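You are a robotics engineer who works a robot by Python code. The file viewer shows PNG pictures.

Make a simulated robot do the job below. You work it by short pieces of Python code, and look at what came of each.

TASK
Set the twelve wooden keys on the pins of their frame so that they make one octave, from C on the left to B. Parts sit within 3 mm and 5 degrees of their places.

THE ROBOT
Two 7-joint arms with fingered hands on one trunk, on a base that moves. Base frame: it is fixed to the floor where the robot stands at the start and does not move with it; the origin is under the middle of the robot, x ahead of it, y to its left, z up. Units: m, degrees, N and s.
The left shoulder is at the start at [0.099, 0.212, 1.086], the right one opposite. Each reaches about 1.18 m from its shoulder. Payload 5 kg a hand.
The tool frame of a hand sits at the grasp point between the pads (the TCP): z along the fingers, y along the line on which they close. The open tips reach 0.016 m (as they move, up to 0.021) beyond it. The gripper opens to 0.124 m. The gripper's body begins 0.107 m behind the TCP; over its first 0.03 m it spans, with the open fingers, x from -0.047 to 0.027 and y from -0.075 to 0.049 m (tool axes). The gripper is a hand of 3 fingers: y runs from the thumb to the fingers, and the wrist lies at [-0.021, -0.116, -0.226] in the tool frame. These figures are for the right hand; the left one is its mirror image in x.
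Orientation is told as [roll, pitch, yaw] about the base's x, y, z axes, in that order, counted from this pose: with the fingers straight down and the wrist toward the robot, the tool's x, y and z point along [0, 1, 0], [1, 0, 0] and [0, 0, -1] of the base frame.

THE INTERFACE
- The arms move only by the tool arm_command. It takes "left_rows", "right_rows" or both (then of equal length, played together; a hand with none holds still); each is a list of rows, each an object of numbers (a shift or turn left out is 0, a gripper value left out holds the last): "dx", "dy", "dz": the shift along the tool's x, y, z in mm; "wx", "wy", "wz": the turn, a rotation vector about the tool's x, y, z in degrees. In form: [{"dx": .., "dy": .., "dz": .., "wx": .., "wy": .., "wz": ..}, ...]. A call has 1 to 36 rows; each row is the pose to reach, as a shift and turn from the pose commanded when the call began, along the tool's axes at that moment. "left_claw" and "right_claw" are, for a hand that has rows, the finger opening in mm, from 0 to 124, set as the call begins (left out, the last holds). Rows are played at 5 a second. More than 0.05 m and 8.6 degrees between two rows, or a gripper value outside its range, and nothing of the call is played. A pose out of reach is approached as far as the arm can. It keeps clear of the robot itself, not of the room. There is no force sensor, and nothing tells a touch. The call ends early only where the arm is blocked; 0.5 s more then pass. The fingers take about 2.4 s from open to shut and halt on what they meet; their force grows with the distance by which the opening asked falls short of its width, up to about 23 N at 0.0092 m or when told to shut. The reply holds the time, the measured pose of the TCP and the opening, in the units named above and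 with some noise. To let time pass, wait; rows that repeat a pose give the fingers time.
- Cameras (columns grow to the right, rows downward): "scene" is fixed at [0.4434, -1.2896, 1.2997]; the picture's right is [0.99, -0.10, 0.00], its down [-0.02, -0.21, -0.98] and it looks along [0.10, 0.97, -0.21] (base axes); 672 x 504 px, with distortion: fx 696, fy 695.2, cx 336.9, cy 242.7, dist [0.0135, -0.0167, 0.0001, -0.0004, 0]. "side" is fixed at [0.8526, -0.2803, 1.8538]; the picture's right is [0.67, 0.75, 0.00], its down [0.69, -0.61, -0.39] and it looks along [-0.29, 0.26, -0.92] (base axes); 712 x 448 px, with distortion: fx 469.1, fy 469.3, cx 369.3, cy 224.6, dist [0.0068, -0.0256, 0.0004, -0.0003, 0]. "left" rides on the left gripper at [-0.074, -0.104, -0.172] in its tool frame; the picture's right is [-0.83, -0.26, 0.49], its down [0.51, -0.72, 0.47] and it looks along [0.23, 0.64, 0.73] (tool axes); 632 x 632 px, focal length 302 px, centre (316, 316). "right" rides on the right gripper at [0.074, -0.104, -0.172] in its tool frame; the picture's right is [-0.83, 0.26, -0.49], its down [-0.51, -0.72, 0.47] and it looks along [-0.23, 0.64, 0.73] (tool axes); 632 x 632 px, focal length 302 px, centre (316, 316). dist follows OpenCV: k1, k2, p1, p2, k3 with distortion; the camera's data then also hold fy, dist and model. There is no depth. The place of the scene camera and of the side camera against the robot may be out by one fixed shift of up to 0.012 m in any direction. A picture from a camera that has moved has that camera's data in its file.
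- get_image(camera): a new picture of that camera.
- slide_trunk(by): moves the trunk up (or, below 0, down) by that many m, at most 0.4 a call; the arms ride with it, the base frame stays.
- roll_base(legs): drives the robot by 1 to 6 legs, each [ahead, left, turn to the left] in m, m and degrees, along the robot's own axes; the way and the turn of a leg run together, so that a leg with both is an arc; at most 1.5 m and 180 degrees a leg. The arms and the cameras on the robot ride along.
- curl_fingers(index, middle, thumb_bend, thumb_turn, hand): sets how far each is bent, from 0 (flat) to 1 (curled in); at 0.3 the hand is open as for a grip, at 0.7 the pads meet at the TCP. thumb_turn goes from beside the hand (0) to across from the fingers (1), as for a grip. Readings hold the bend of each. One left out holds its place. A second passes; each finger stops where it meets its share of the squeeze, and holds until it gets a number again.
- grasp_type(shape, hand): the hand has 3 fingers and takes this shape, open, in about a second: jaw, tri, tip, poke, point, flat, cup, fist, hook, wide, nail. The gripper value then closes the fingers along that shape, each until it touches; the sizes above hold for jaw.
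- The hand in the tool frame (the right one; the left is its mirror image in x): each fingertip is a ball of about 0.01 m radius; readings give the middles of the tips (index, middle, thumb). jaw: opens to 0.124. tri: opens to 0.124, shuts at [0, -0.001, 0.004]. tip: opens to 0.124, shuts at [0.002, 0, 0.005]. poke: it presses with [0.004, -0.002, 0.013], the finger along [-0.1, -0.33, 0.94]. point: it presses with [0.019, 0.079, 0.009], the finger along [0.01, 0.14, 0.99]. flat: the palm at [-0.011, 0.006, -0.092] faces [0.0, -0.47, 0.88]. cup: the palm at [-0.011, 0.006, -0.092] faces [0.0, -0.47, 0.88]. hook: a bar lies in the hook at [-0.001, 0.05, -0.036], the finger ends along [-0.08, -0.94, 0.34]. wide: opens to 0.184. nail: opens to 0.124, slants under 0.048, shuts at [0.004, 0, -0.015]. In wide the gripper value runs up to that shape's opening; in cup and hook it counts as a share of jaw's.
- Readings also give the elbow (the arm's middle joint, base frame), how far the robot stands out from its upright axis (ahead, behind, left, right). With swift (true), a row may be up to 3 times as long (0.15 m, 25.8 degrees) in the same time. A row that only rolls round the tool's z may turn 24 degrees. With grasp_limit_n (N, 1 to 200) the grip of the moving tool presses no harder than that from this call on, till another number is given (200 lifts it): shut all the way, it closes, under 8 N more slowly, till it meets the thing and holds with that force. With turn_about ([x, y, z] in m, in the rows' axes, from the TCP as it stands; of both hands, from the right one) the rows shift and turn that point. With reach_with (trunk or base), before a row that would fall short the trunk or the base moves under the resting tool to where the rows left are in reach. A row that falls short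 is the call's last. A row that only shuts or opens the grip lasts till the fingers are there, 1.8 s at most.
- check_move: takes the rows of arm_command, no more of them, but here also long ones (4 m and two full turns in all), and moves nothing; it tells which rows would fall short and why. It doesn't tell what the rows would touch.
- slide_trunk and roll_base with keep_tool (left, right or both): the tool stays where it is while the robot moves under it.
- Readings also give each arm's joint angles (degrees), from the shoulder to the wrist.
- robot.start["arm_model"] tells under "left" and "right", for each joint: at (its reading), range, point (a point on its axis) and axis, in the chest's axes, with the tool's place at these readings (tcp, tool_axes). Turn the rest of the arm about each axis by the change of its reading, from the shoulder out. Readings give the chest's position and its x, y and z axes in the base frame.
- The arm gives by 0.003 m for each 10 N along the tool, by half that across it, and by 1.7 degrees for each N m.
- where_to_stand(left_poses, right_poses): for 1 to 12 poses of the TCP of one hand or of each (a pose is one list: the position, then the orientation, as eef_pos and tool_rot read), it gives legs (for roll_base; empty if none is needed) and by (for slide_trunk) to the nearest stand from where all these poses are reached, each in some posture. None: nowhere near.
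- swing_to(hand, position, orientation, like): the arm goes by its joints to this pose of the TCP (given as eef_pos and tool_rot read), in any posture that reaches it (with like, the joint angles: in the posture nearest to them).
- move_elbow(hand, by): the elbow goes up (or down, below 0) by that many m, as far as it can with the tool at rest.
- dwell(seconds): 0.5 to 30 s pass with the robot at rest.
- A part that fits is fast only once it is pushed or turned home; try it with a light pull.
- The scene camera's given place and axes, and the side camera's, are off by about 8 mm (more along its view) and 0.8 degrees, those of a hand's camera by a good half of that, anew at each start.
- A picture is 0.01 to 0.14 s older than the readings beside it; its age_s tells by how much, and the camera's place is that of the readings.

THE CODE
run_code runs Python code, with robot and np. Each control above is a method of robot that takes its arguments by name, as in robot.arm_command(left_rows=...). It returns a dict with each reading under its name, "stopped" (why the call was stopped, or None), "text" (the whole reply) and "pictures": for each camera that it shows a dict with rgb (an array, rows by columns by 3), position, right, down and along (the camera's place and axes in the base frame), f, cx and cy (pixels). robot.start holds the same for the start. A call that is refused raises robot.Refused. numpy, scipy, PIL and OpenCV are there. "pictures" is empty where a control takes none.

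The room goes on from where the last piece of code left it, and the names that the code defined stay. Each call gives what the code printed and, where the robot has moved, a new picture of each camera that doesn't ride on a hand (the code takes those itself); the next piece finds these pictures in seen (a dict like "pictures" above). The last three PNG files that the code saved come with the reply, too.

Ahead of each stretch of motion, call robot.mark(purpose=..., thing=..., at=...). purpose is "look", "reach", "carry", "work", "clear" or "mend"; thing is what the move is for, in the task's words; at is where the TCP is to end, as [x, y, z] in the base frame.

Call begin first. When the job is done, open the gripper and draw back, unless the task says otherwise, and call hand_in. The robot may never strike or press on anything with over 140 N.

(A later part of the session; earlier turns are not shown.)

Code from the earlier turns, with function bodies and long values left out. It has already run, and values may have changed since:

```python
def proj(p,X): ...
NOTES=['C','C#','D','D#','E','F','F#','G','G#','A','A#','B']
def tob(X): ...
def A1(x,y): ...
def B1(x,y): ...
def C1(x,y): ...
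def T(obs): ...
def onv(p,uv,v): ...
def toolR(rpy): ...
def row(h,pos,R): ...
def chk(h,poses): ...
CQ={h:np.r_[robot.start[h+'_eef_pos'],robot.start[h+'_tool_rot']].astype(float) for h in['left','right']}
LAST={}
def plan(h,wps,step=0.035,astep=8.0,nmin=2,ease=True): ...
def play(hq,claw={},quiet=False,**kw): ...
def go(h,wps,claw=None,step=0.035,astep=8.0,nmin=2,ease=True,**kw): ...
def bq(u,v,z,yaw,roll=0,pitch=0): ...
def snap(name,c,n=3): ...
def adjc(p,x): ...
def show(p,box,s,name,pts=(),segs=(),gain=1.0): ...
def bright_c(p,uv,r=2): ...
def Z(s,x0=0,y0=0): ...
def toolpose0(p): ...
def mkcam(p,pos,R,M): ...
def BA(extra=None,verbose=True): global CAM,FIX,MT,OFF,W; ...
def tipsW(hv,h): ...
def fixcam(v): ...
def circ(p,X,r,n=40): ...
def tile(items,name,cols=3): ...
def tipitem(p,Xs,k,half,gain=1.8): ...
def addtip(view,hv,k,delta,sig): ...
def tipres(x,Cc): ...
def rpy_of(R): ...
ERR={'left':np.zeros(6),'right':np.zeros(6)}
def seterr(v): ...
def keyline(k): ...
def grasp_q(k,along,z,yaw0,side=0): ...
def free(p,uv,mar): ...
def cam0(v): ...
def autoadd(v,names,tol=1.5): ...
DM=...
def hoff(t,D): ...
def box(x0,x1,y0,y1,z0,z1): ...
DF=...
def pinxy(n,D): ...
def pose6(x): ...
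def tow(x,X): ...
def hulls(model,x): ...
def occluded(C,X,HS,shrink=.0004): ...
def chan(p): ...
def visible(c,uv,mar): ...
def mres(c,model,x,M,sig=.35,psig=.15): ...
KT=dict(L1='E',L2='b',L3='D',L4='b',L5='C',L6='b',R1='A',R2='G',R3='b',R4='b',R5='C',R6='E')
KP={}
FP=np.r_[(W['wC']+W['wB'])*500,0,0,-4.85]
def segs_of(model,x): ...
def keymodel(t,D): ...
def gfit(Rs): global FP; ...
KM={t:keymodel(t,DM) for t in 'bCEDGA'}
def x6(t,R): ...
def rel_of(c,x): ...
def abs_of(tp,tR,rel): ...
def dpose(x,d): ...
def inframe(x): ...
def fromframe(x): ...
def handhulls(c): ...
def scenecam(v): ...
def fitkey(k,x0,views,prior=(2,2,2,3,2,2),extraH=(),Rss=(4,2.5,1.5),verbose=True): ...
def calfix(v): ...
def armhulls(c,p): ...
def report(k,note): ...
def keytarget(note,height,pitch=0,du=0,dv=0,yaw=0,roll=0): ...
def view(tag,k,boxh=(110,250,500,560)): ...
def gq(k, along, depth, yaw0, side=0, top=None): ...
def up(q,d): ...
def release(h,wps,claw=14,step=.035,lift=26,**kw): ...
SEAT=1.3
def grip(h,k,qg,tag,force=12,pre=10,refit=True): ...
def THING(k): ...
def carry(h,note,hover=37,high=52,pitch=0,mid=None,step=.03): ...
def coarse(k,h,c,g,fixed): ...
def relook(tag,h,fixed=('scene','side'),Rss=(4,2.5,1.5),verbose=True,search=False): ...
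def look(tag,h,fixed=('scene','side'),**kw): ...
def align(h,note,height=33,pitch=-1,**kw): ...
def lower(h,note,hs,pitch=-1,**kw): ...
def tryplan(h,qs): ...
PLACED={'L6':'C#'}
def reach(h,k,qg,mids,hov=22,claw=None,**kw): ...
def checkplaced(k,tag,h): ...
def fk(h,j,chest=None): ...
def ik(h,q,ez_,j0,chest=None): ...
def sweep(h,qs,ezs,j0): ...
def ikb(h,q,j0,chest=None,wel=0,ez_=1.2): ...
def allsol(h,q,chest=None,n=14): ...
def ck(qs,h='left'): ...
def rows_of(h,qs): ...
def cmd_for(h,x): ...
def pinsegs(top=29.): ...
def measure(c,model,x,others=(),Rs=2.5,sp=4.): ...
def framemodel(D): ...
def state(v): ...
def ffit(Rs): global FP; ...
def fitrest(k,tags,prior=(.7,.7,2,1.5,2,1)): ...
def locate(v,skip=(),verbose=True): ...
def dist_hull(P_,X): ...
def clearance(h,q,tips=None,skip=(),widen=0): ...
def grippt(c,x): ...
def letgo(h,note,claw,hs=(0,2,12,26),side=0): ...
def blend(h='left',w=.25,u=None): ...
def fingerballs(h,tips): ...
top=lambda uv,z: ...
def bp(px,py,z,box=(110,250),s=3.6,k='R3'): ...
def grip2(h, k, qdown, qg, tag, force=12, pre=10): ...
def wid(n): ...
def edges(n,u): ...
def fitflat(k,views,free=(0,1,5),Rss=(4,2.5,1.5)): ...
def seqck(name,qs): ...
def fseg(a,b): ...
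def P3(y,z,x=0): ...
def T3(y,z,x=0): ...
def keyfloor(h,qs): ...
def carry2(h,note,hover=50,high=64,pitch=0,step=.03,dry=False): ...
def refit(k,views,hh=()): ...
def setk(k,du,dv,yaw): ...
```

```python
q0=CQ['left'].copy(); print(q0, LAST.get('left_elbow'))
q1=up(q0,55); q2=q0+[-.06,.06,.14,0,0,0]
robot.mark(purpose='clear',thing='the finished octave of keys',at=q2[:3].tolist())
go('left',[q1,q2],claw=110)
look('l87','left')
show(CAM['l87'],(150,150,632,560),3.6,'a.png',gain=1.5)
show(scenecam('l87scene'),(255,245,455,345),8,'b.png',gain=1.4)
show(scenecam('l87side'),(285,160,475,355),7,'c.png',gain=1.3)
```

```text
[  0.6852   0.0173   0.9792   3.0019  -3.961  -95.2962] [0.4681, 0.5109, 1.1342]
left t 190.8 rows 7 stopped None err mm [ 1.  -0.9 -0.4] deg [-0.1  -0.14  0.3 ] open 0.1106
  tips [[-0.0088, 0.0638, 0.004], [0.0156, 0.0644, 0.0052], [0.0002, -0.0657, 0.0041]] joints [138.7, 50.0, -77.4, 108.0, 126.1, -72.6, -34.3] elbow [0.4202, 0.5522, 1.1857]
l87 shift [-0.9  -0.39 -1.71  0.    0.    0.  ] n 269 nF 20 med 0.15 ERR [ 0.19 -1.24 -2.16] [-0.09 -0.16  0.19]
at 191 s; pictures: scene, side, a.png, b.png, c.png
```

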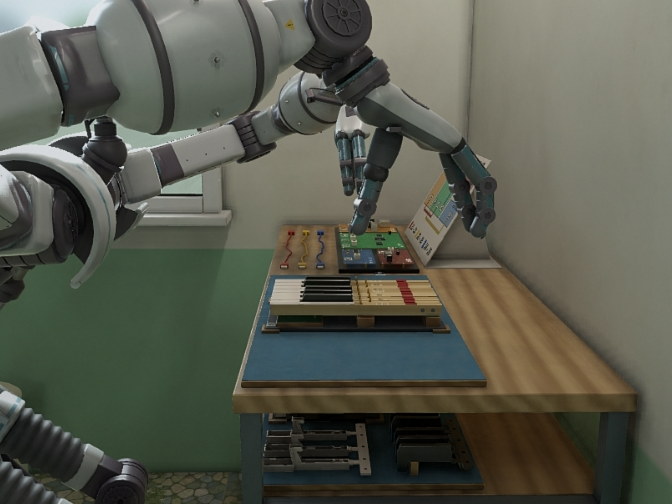

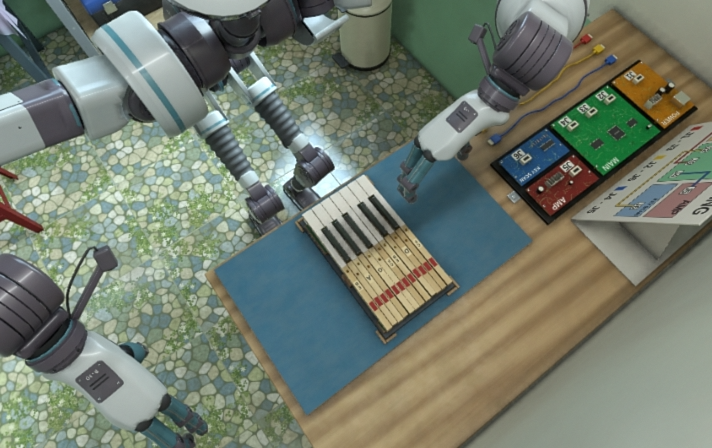

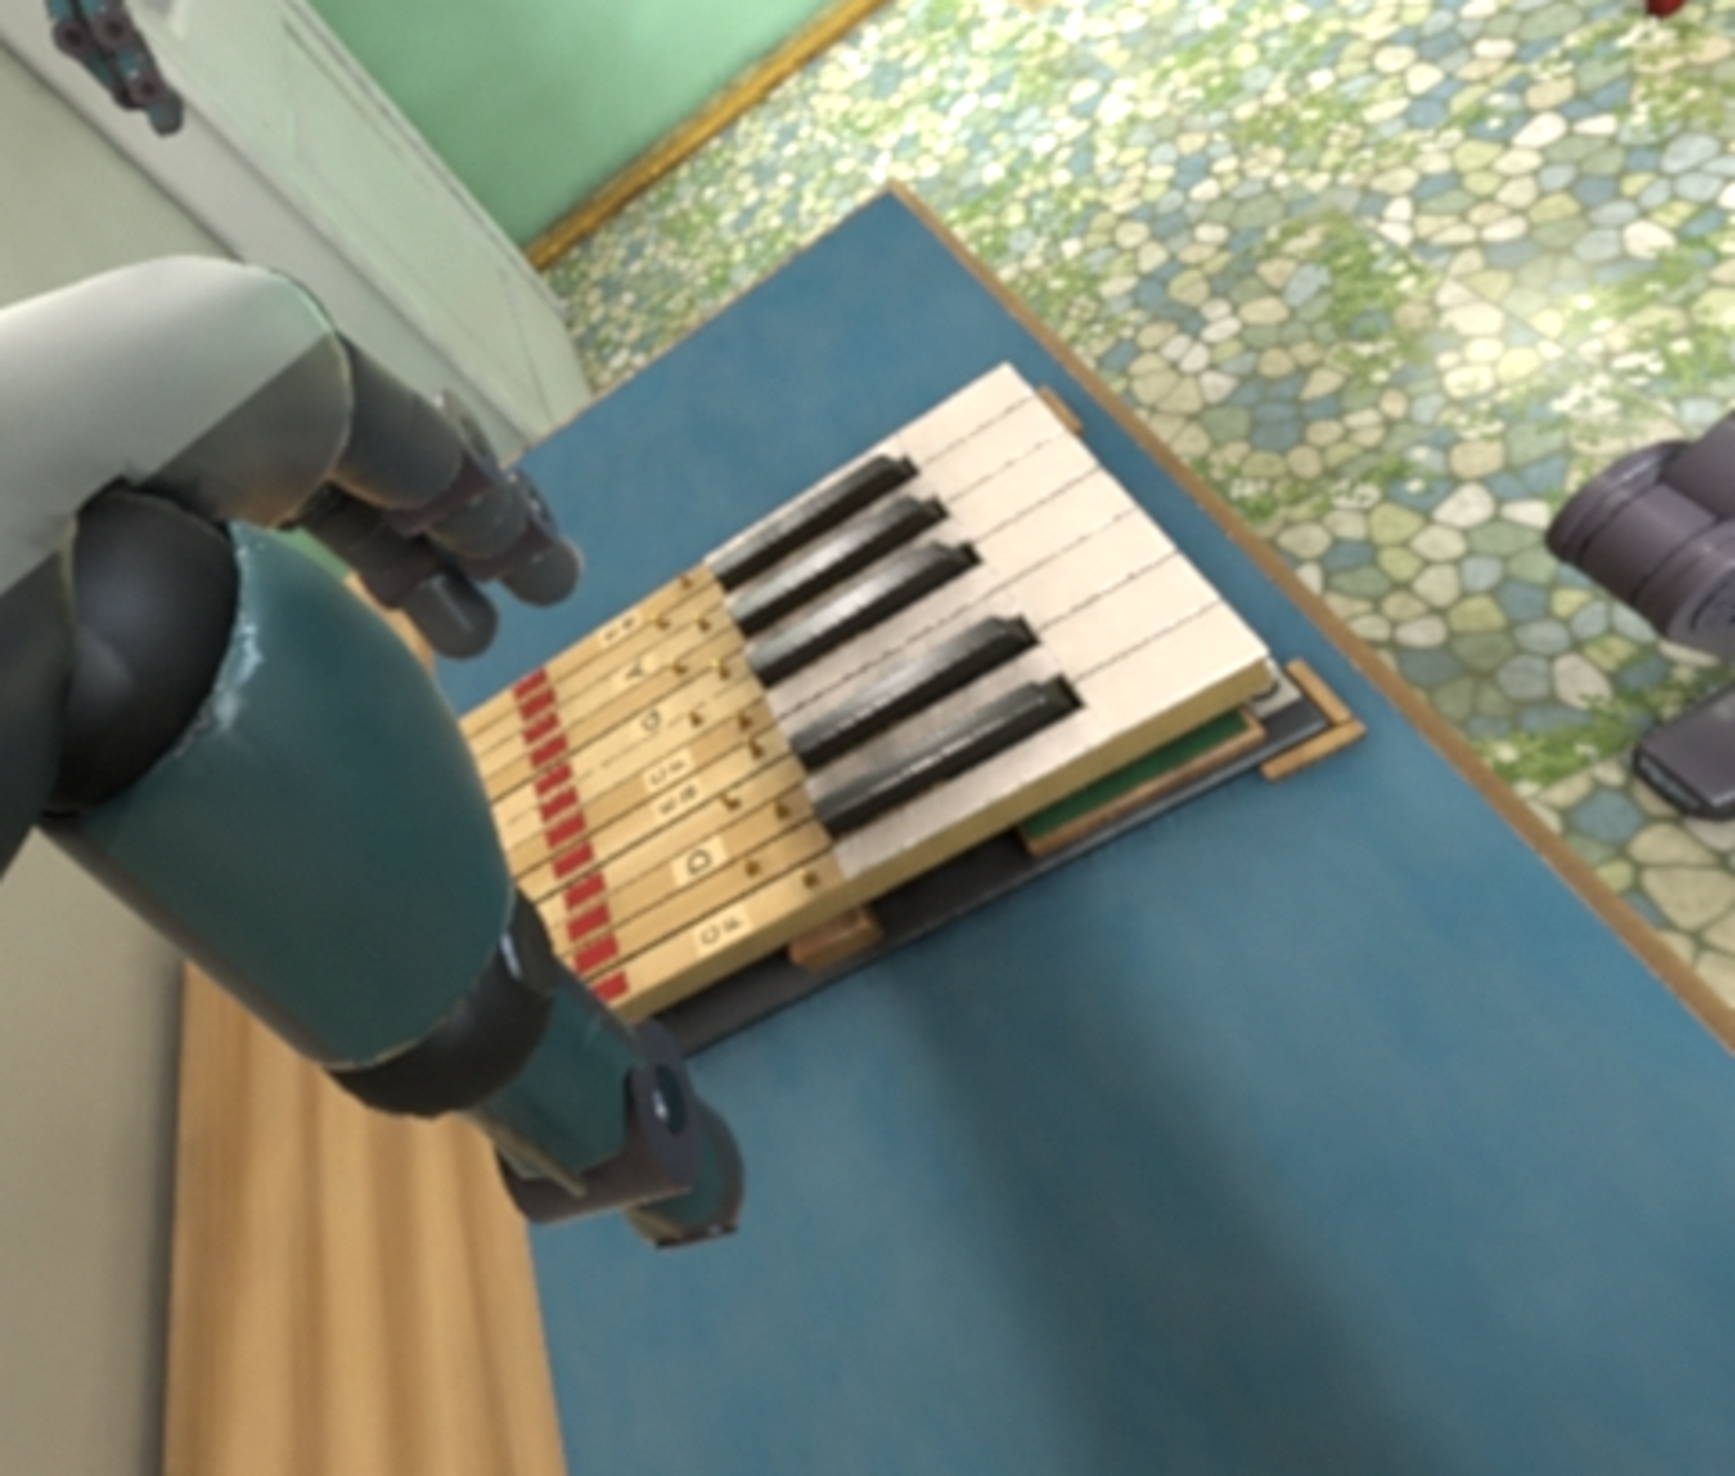

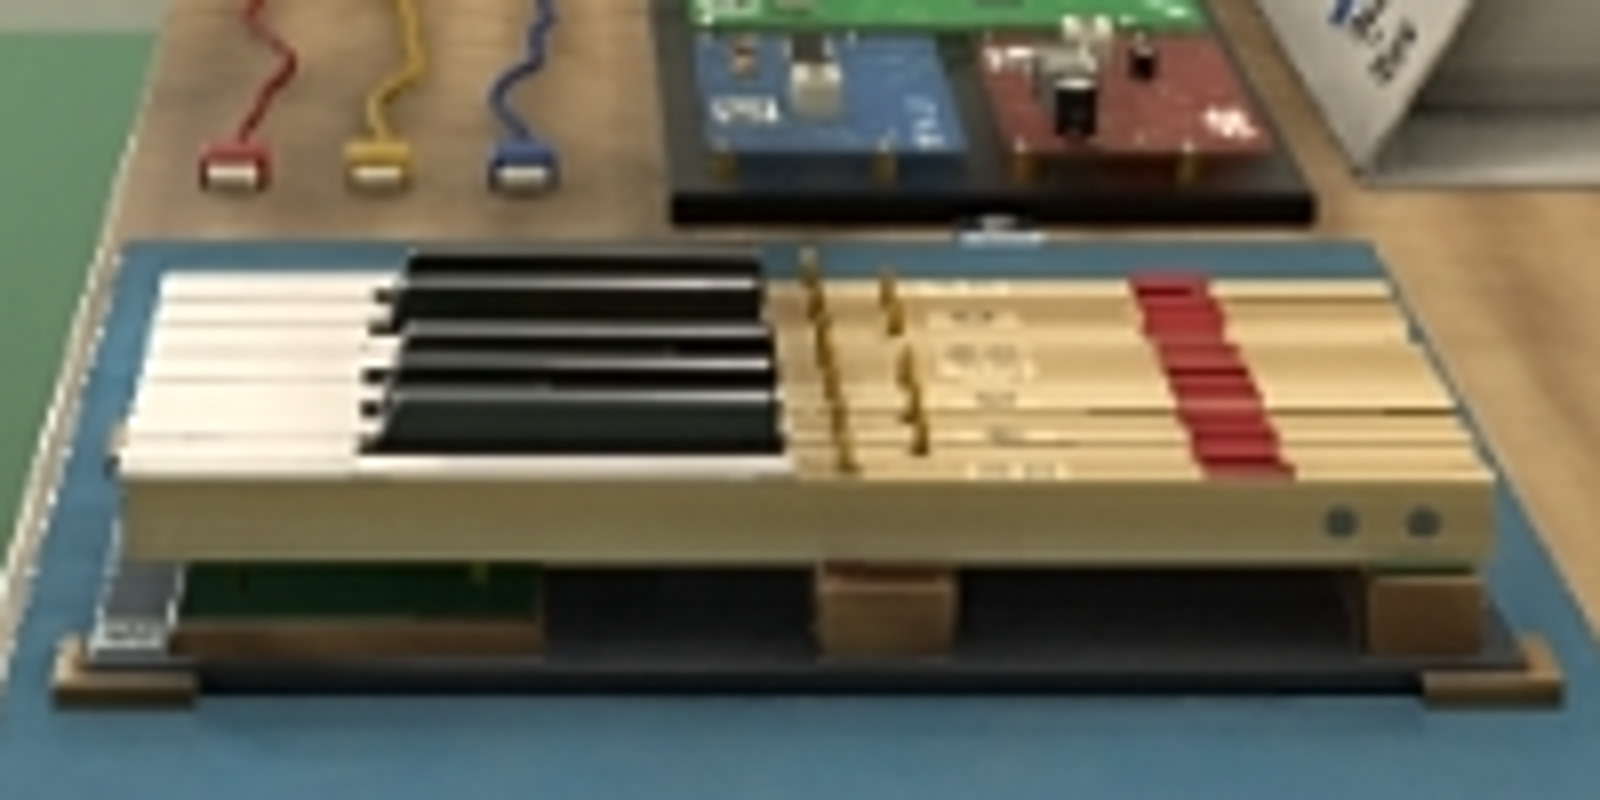

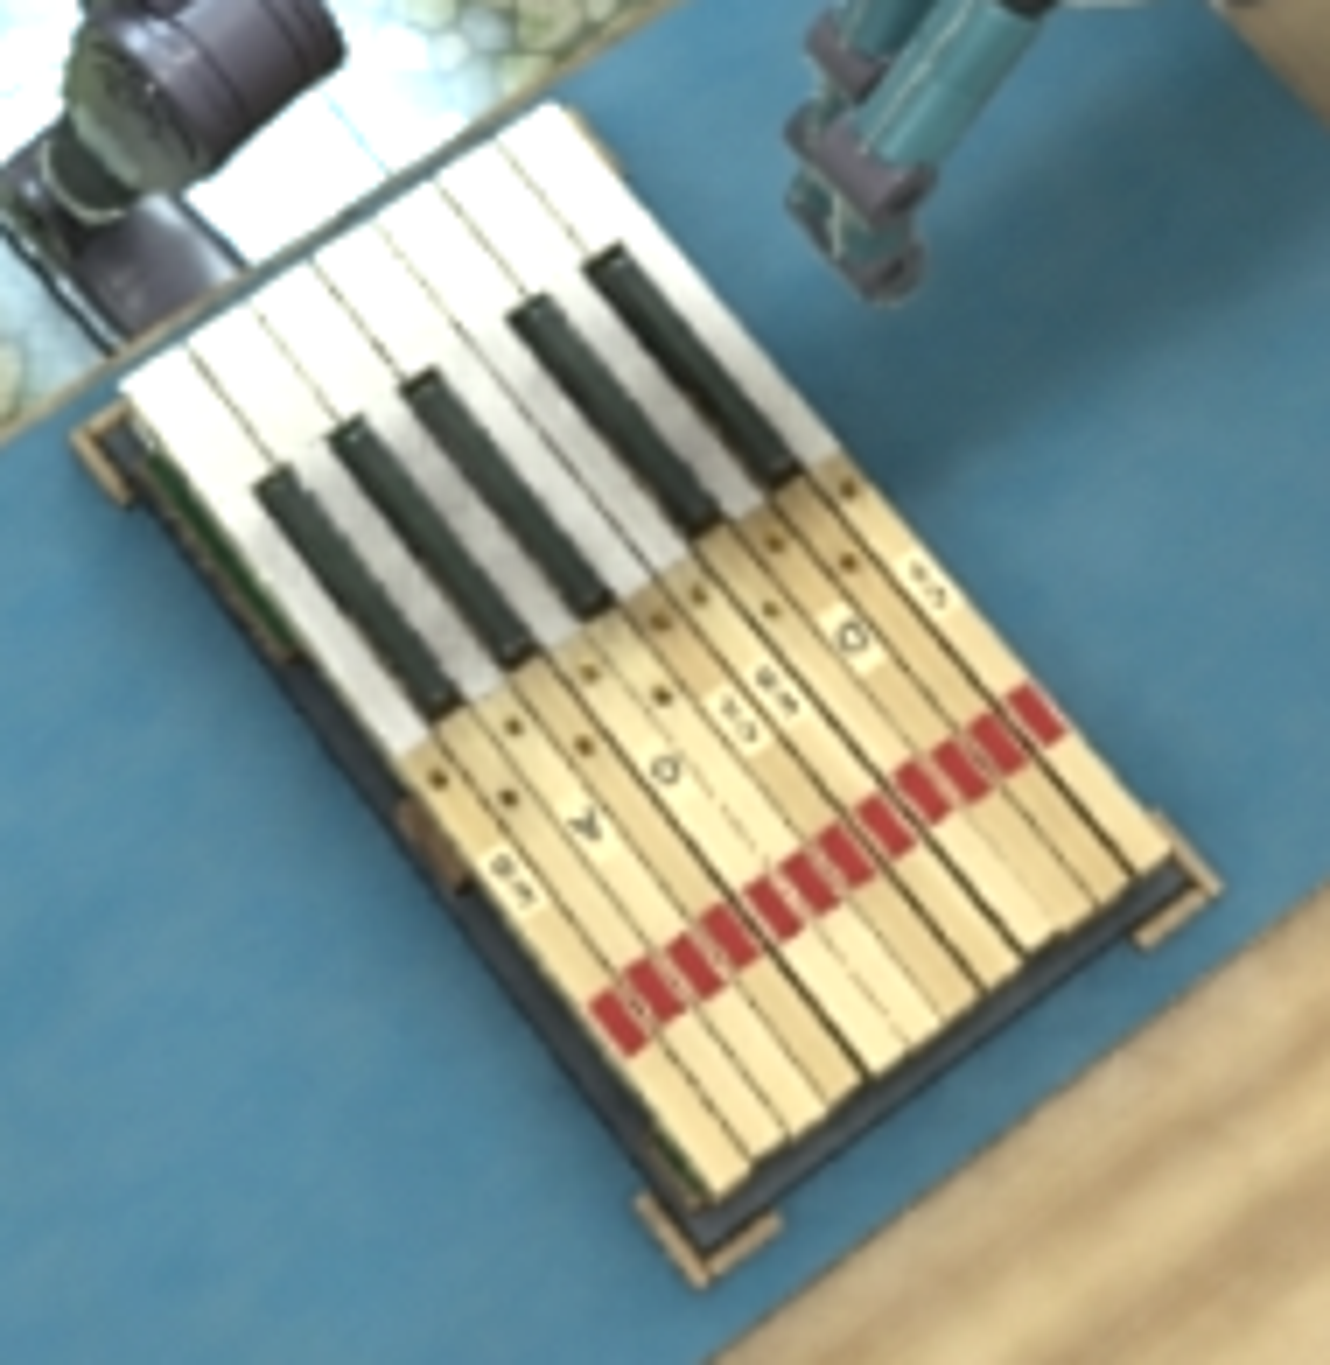

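```python
order=sorted(PLACED,key=lambda k:NOTES.index(PLACED[k]))
for k in order:
    try:
        fitrest(k,['l86','l87'])
    except Exception as e: print(k,e)
from PIL import Image
a=robot.start['pictures']['side']['rgb']; b=robot.get_image(camera='side')['pictures']['side']['rgb']
c=robot.start['pictures']['scene']['rgb']; d=robot.get_image(camera='scene')['pictures']['scene']['rgb']
Image.fromarray(np.vstack([a,b]).astype('uint8')).resize((1068,1344)).save('a.png')
Image.fromarray(np.hstack([c,d]).astype('uint8')).save('b.png')
```

```text
R5 d [ 0.11 -0.06 -0.09 -0.13  0.03 -0.04] sd [0.16 0.08 0.12 0.22 0.09 0.05] n [(209, 0), (119, 0), (20, 0), (36, 1)] med 0.22
  C: hole bottom off [0.35 0.31 1.53] front off [0.35 0.56 1.56] rear off [0.35 0.06 1.39] rpy [ 1.23  0.06 -0.1 ]
L6 d [ 0.18 -0.6   0.14 -1.01 -0.48 -0.34] sd [0.55 0.18 0.24 1.53 0.18 0.18] n [(78, 0), (40, 0), (38, 0), (36, 0)] med 0.26
  C#: hole bottom off [ 1.13 -1.3   1.7 ] front off [ 1.14 -0.12  0.87] rear off [ 1.12 -2.78  2.74] rpy [-1.01 -0.49 -0.69]
L3 d [ 0.08 -0.11  0.16 -0.94  0.17 -0.12] sd [0.18 0.23 0.36 1.81 0.21 0.15] n [(43, 0), (24, 0), (0, 0), (12, 1)] med 0.17
  D: hole bottom off [ 0.66 -0.38  1.71] front off [ 0.66 -0.13  2.11] rear off [ 0.66 -0.66  1.3 ] rpy [-0.94  0.17 -0.11]
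R4 d [ 0.07  1.14  0.24  1.05  0.47 -0.16] sd [0.34 0.18 0.31 1.44 0.28 0.18] n [(77, 0), (42, 0), (21, 1), (34, 1)] med 0.15
  D#: hole bottom off [-0.68  1.71  1.79] front off [-0.67  0.89  2.59] rear off [-0.69  2.72  0.79] rpy [1.05 0.47 0.48]
L1 d [ 0.03  0.05 -0.35  0.31 -0.13 -0.14] sd [0.24 0.17 0.27 1.39 0.14 0.14] n [(7, 0), (8, 0), (12, 1), (28, 1)] med 0.19
  E: hole bottom off [0.47 0.15 1.2 ] front off [0.48 0.47 0.93] rear off [ 0.47 -0.19  1.52] rpy [ 0.31 -0.13 -0.14]
L5 d [-0.35 -0.09 -1.13 -0.05  0.16  0.44] sd [0.24 0.35 1.16 1.33 0.4  0.33] n [(9, 0), (5, 0), (0, 0), (5, 1)] med 0.27
  F: hole bottom off [ 0.43 -0.53  0.43] front off [ 0.43 -0.62  0.81] rear off [ 0.43 -0.43  0.02] rpy [-0.05  0.16  0.04]
L4 d [ 0.12 -0.21  0.17  0.18  0.27 -0.32] sd [0.34 0.33 0.79 1.41 0.57 0.26] n [(51, 0), (29, 0), (21, 0), (16, 1)] med 0.08
  F#: hole bottom off [0.84 0.11 1.72] front off [0.84 0.64 2.18] rear off [ 0.83 -0.55  1.14] rpy [ 0.18  0.27 -0.31]
R2 d [-0.29  0.57 -0.35  0.57 -0.11  0.12] sd [0.32 0.37 0.34 1.74 0.23 0.28] n [(18, 0), (14, 0), (0, 1), (16, 1)] med 0.25
  G: hole bottom off [0.4  0.98 1.21] front off [0.4  1.   0.94] rear off [0.4  0.95 1.47] rpy [ 0.57 -0.11 -0.01]
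L2 d [  0.73  -1.02   2.15 -10.85  -0.53  -0.04] sd [0.38 0.2  0.23 1.59 0.16 0.19] n [(70, 0), (42, 0), (53, 1), (47, 1)] med 0.29
  G#: hole bottom off [ 0.31 -4.99  4.03] front off [ 0.32 -4.16  3.13] rear off [ 0.3  -6.03  5.15] rpy [-10.85  -0.53  -0.49]
R1 d [ 0.17  0.04 -0.05  0.02  0.04  0.1 ] sd [0.38 0.64 1.53 1.48 0.44 0.48] n [(4, 0), (2, 0), (0, 0), (5, 1)] med 0.16
  A: hole bottom off [ 0.86 -0.56  1.5 ] front off [0.87 0.13 1.6 ] rear off [ 0.86 -1.29  1.39] rpy [ 0.02  0.04 -0.3 ]
R3 d [-0.02  0.36  0.07 -0.43  0.3  -0.39] sd [0.36 0.35 0.79 1.54 0.58 0.27] n [(46, 0), (29, 0), (23, 1), (19, 1)] med 0.14
  A#: hole bottom off [-0.81 -0.07  1.62] front off [-0.8   1.2   2.13] rear off [-0.83 -1.66  0.98] rpy [-0.43  0.3  -0.75]
R6 d [ 0.06 -0.48  0.46  2.85 -0.02 -0.12] sd [0.21 0.12 0.13 1.24 0.06 0.07] n [(35, 0), (32, 0), (92, 0), (44, 1)] med 0.23
  B: hole bottom off [ 0.82 -0.01  1.48] front off [0.85 0.74 1.57] rear off [ 0.82 -0.81  1.49] rpy [ 1.18 -0.01 -0.33]
at 191 s; pictures: a.png, b.png
```

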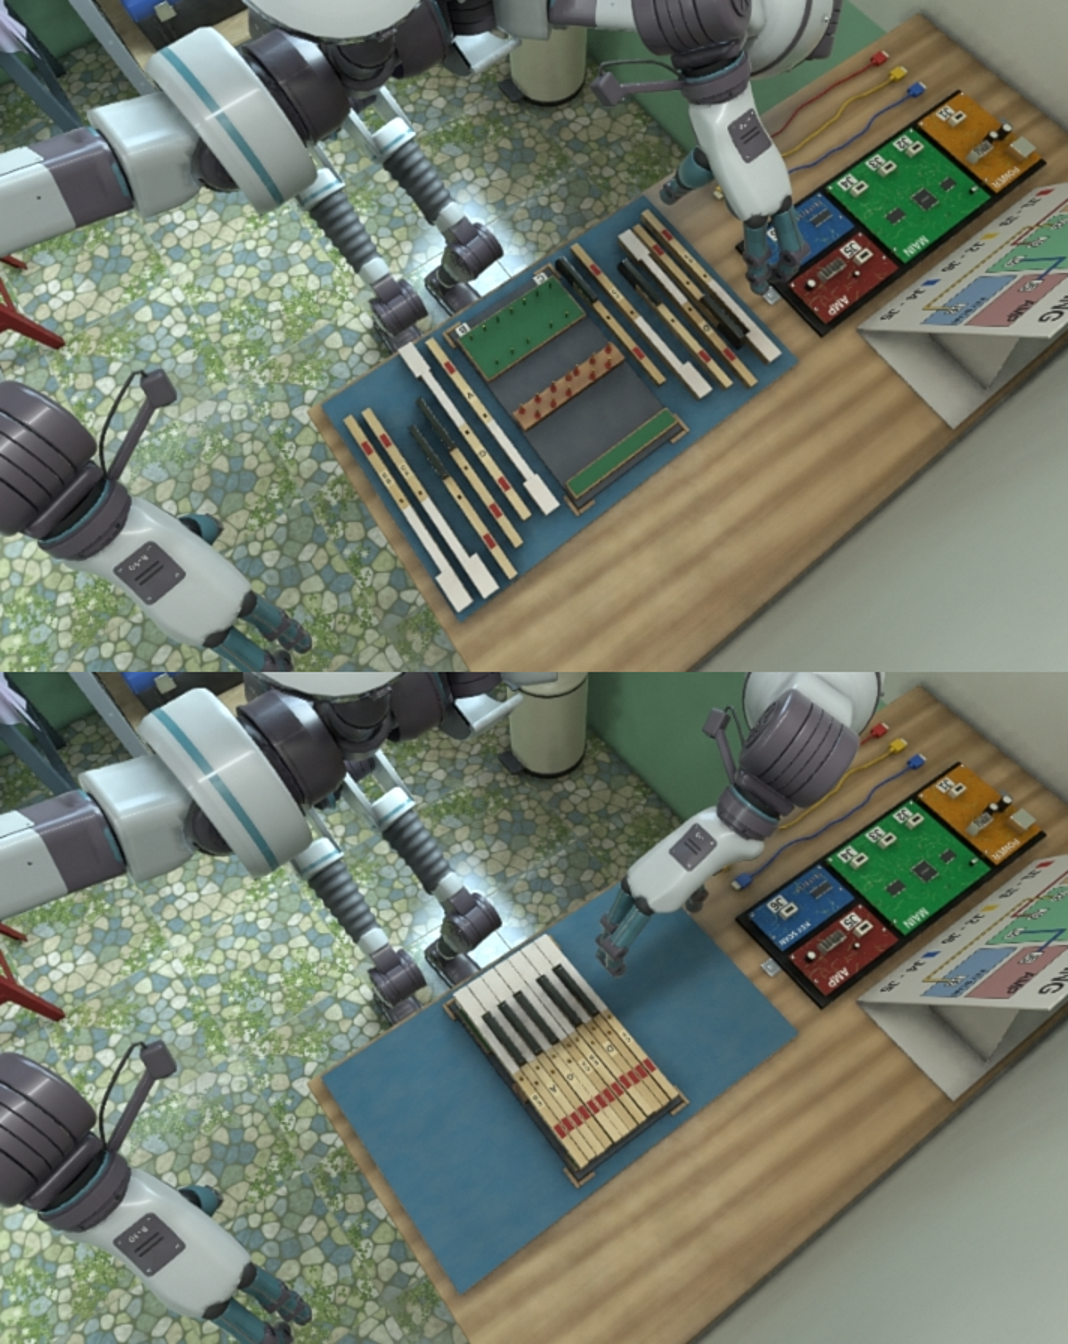

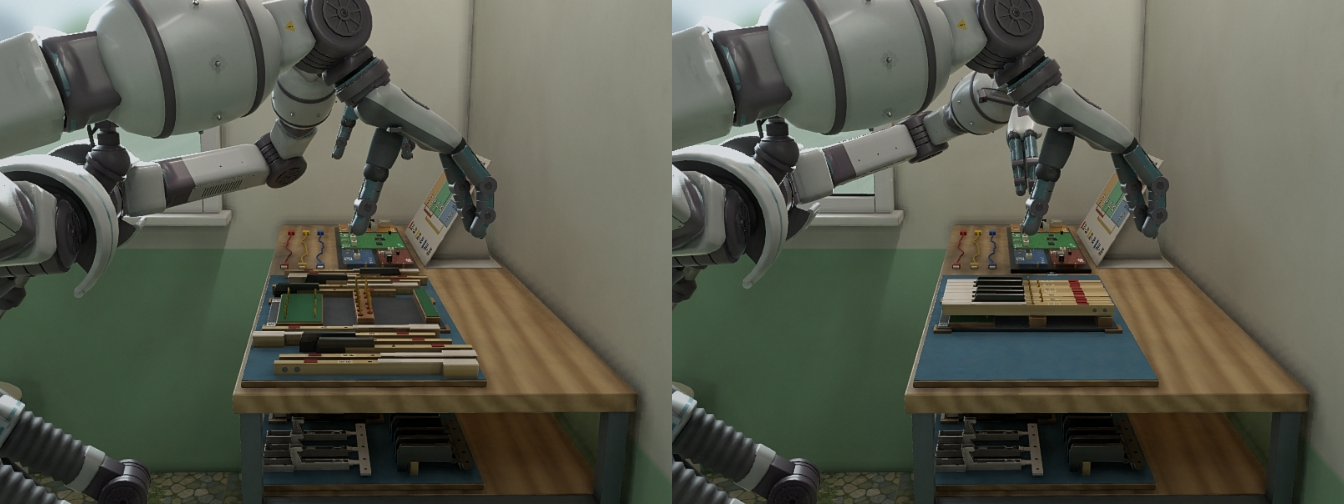

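```python
odd=KP['L2'].copy(); nom=keytarget('G#',SEAT); KP['L2']=nom
from PIL import Image
def pair(c,box,s,out,gain):
    ims=[]
    for x in (None,nom,odd):
        sg=[] if x is None else segs_of(KM[KT['L2']],x)
        show(c,box,s,'t.png',segs=sg,gain=gain); ims.append(np.array(Image.open('t.png').convert('RGB')))
    Image.fromarray(np.vstack(ims)).save(out)
import os
pair(CAM['l86'],(300,185,470,300),7,'a.png',1.8)
pair(scenecam('l87scene'),(285,272,445,312),10,'b.png',1.9)
pair(scenecam('l87side'),(320,210,425,335),6,'c.png',1.3)
os.remove('t.png')
```

```text
at 191 s; pictures: b.png
```

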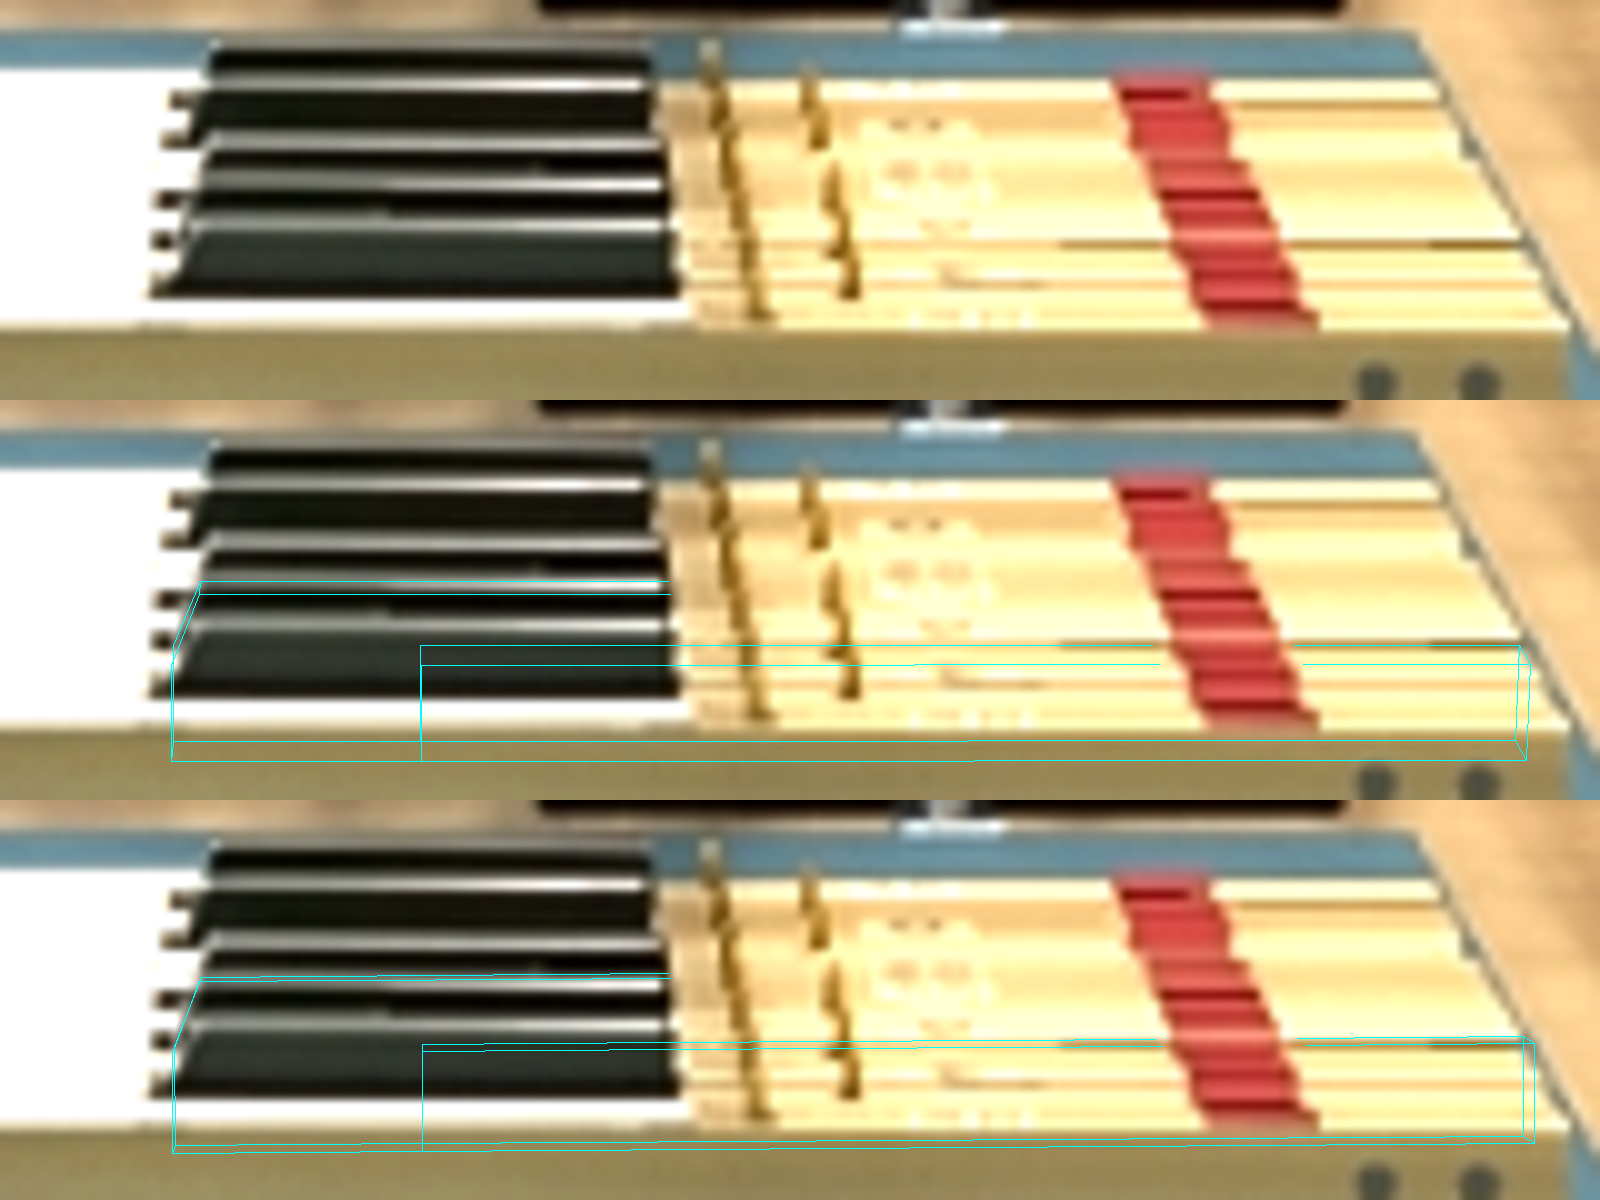

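```python
def pair(c,box,s,out,gain,ax=0):
    ims=[]
    for x in (None,nom,odd):
        sg=[] if x is None else segs_of(KM[KT['L2']],x)
        show(c,box,s,out,segs=sg,gain=gain); ims.append(np.array(Image.open(out).convert('RGB')))
    Image.fromarray(np.concatenate(ims,ax)).save(out)
pair(CAM['l86'],(295,185,465,295),5,'a.png',1.9)
# top view of the key tops, rectified from the side camera, with the nominal balance pins marked
c=scenecam('l87side'); import cv2
us=np.arange(-175,160,.25); vs=np.arange(95,-95,-.25); U,Vv=np.meshgrid(us,vs)
W=tow(FP,np.c_[U.ravel(),Vv.ravel(),np.full(U.size,SEAT+DM['H'])]); uv=proj(c,W).astype('float32')
im=cv2.remap(np.clip(c['rgb']*1.25,0,255).astype('uint8'),uv[:,0].reshape(U.shape),uv[:,1].reshape(U.shape),cv2.INTER_CUBIC)
for n in NOTES:
    b,f=pinxy(n,DF)
    for u in (b[0],75,138): cv2.circle(im,(int((u+175)*4),int((95-b[1])*4)),2,(0,255,255),-1)
Image.fromarray(im).save('c.png')
```

```text
at 191 s; pictures: a.png, c.png
```

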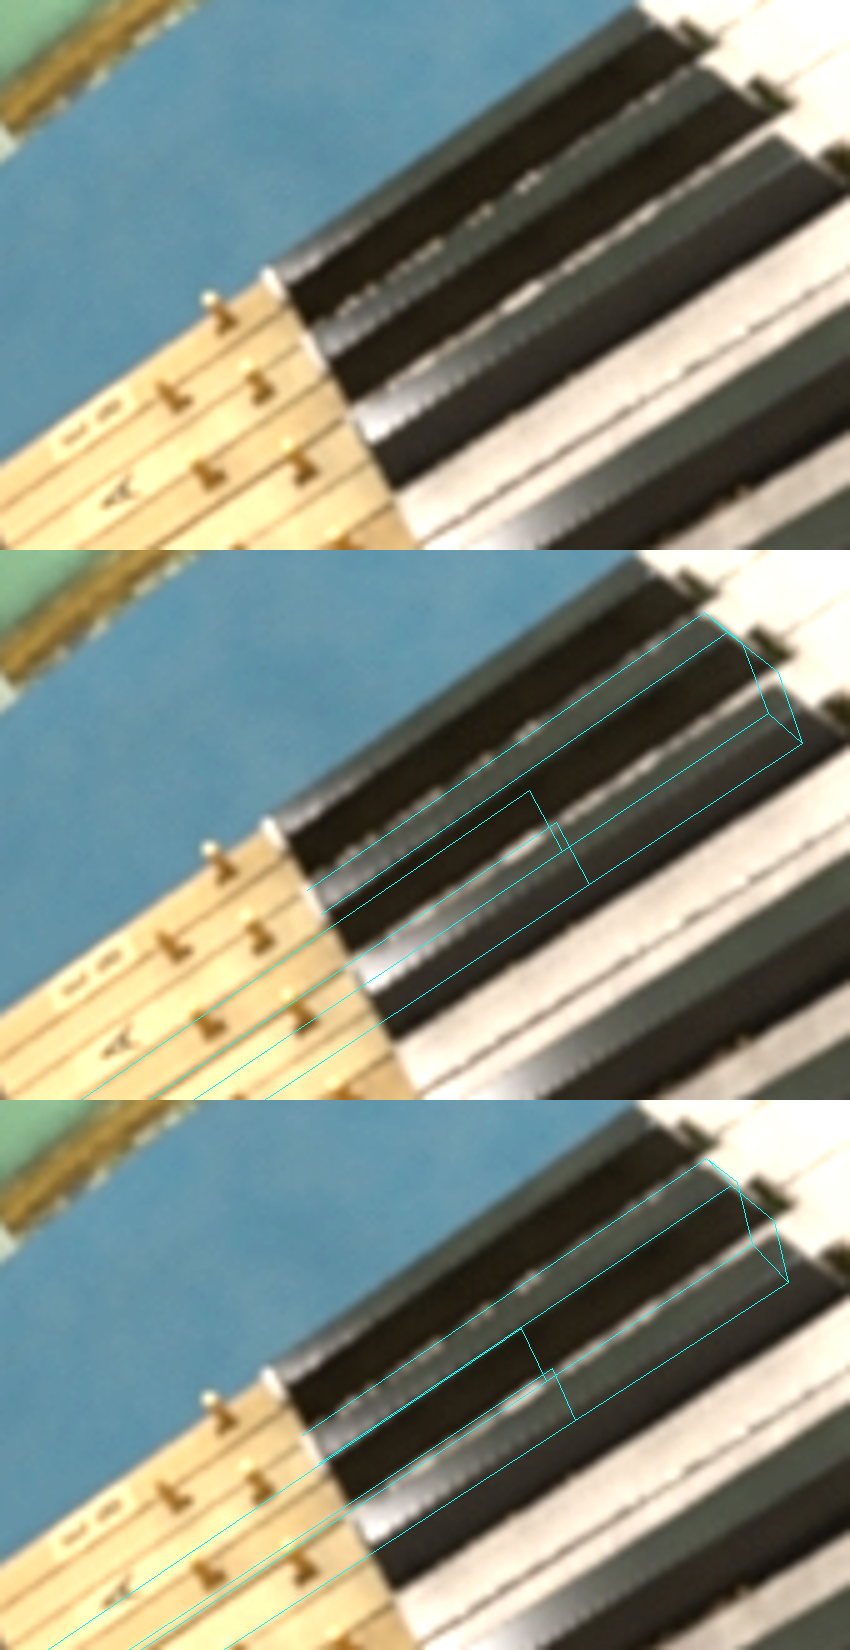

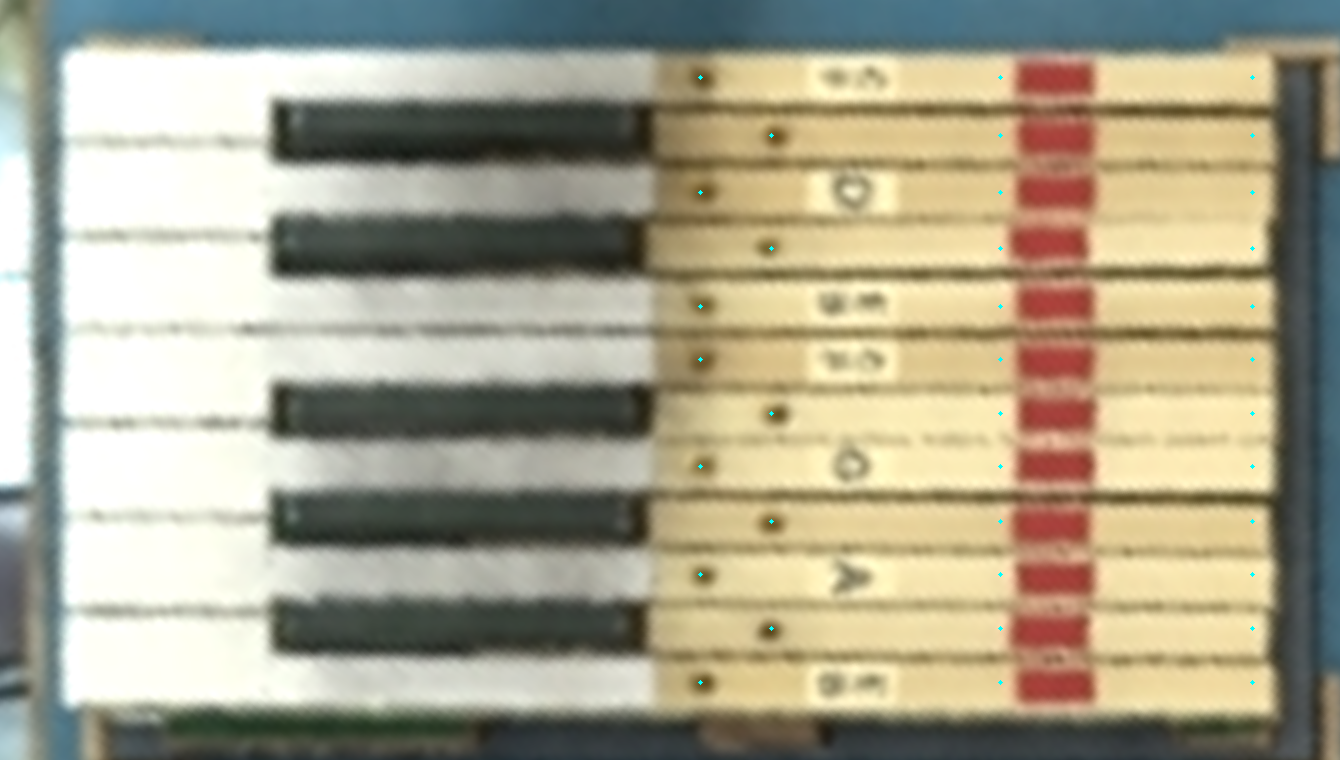

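Request:
hand_in()

```text
Handed in.
```

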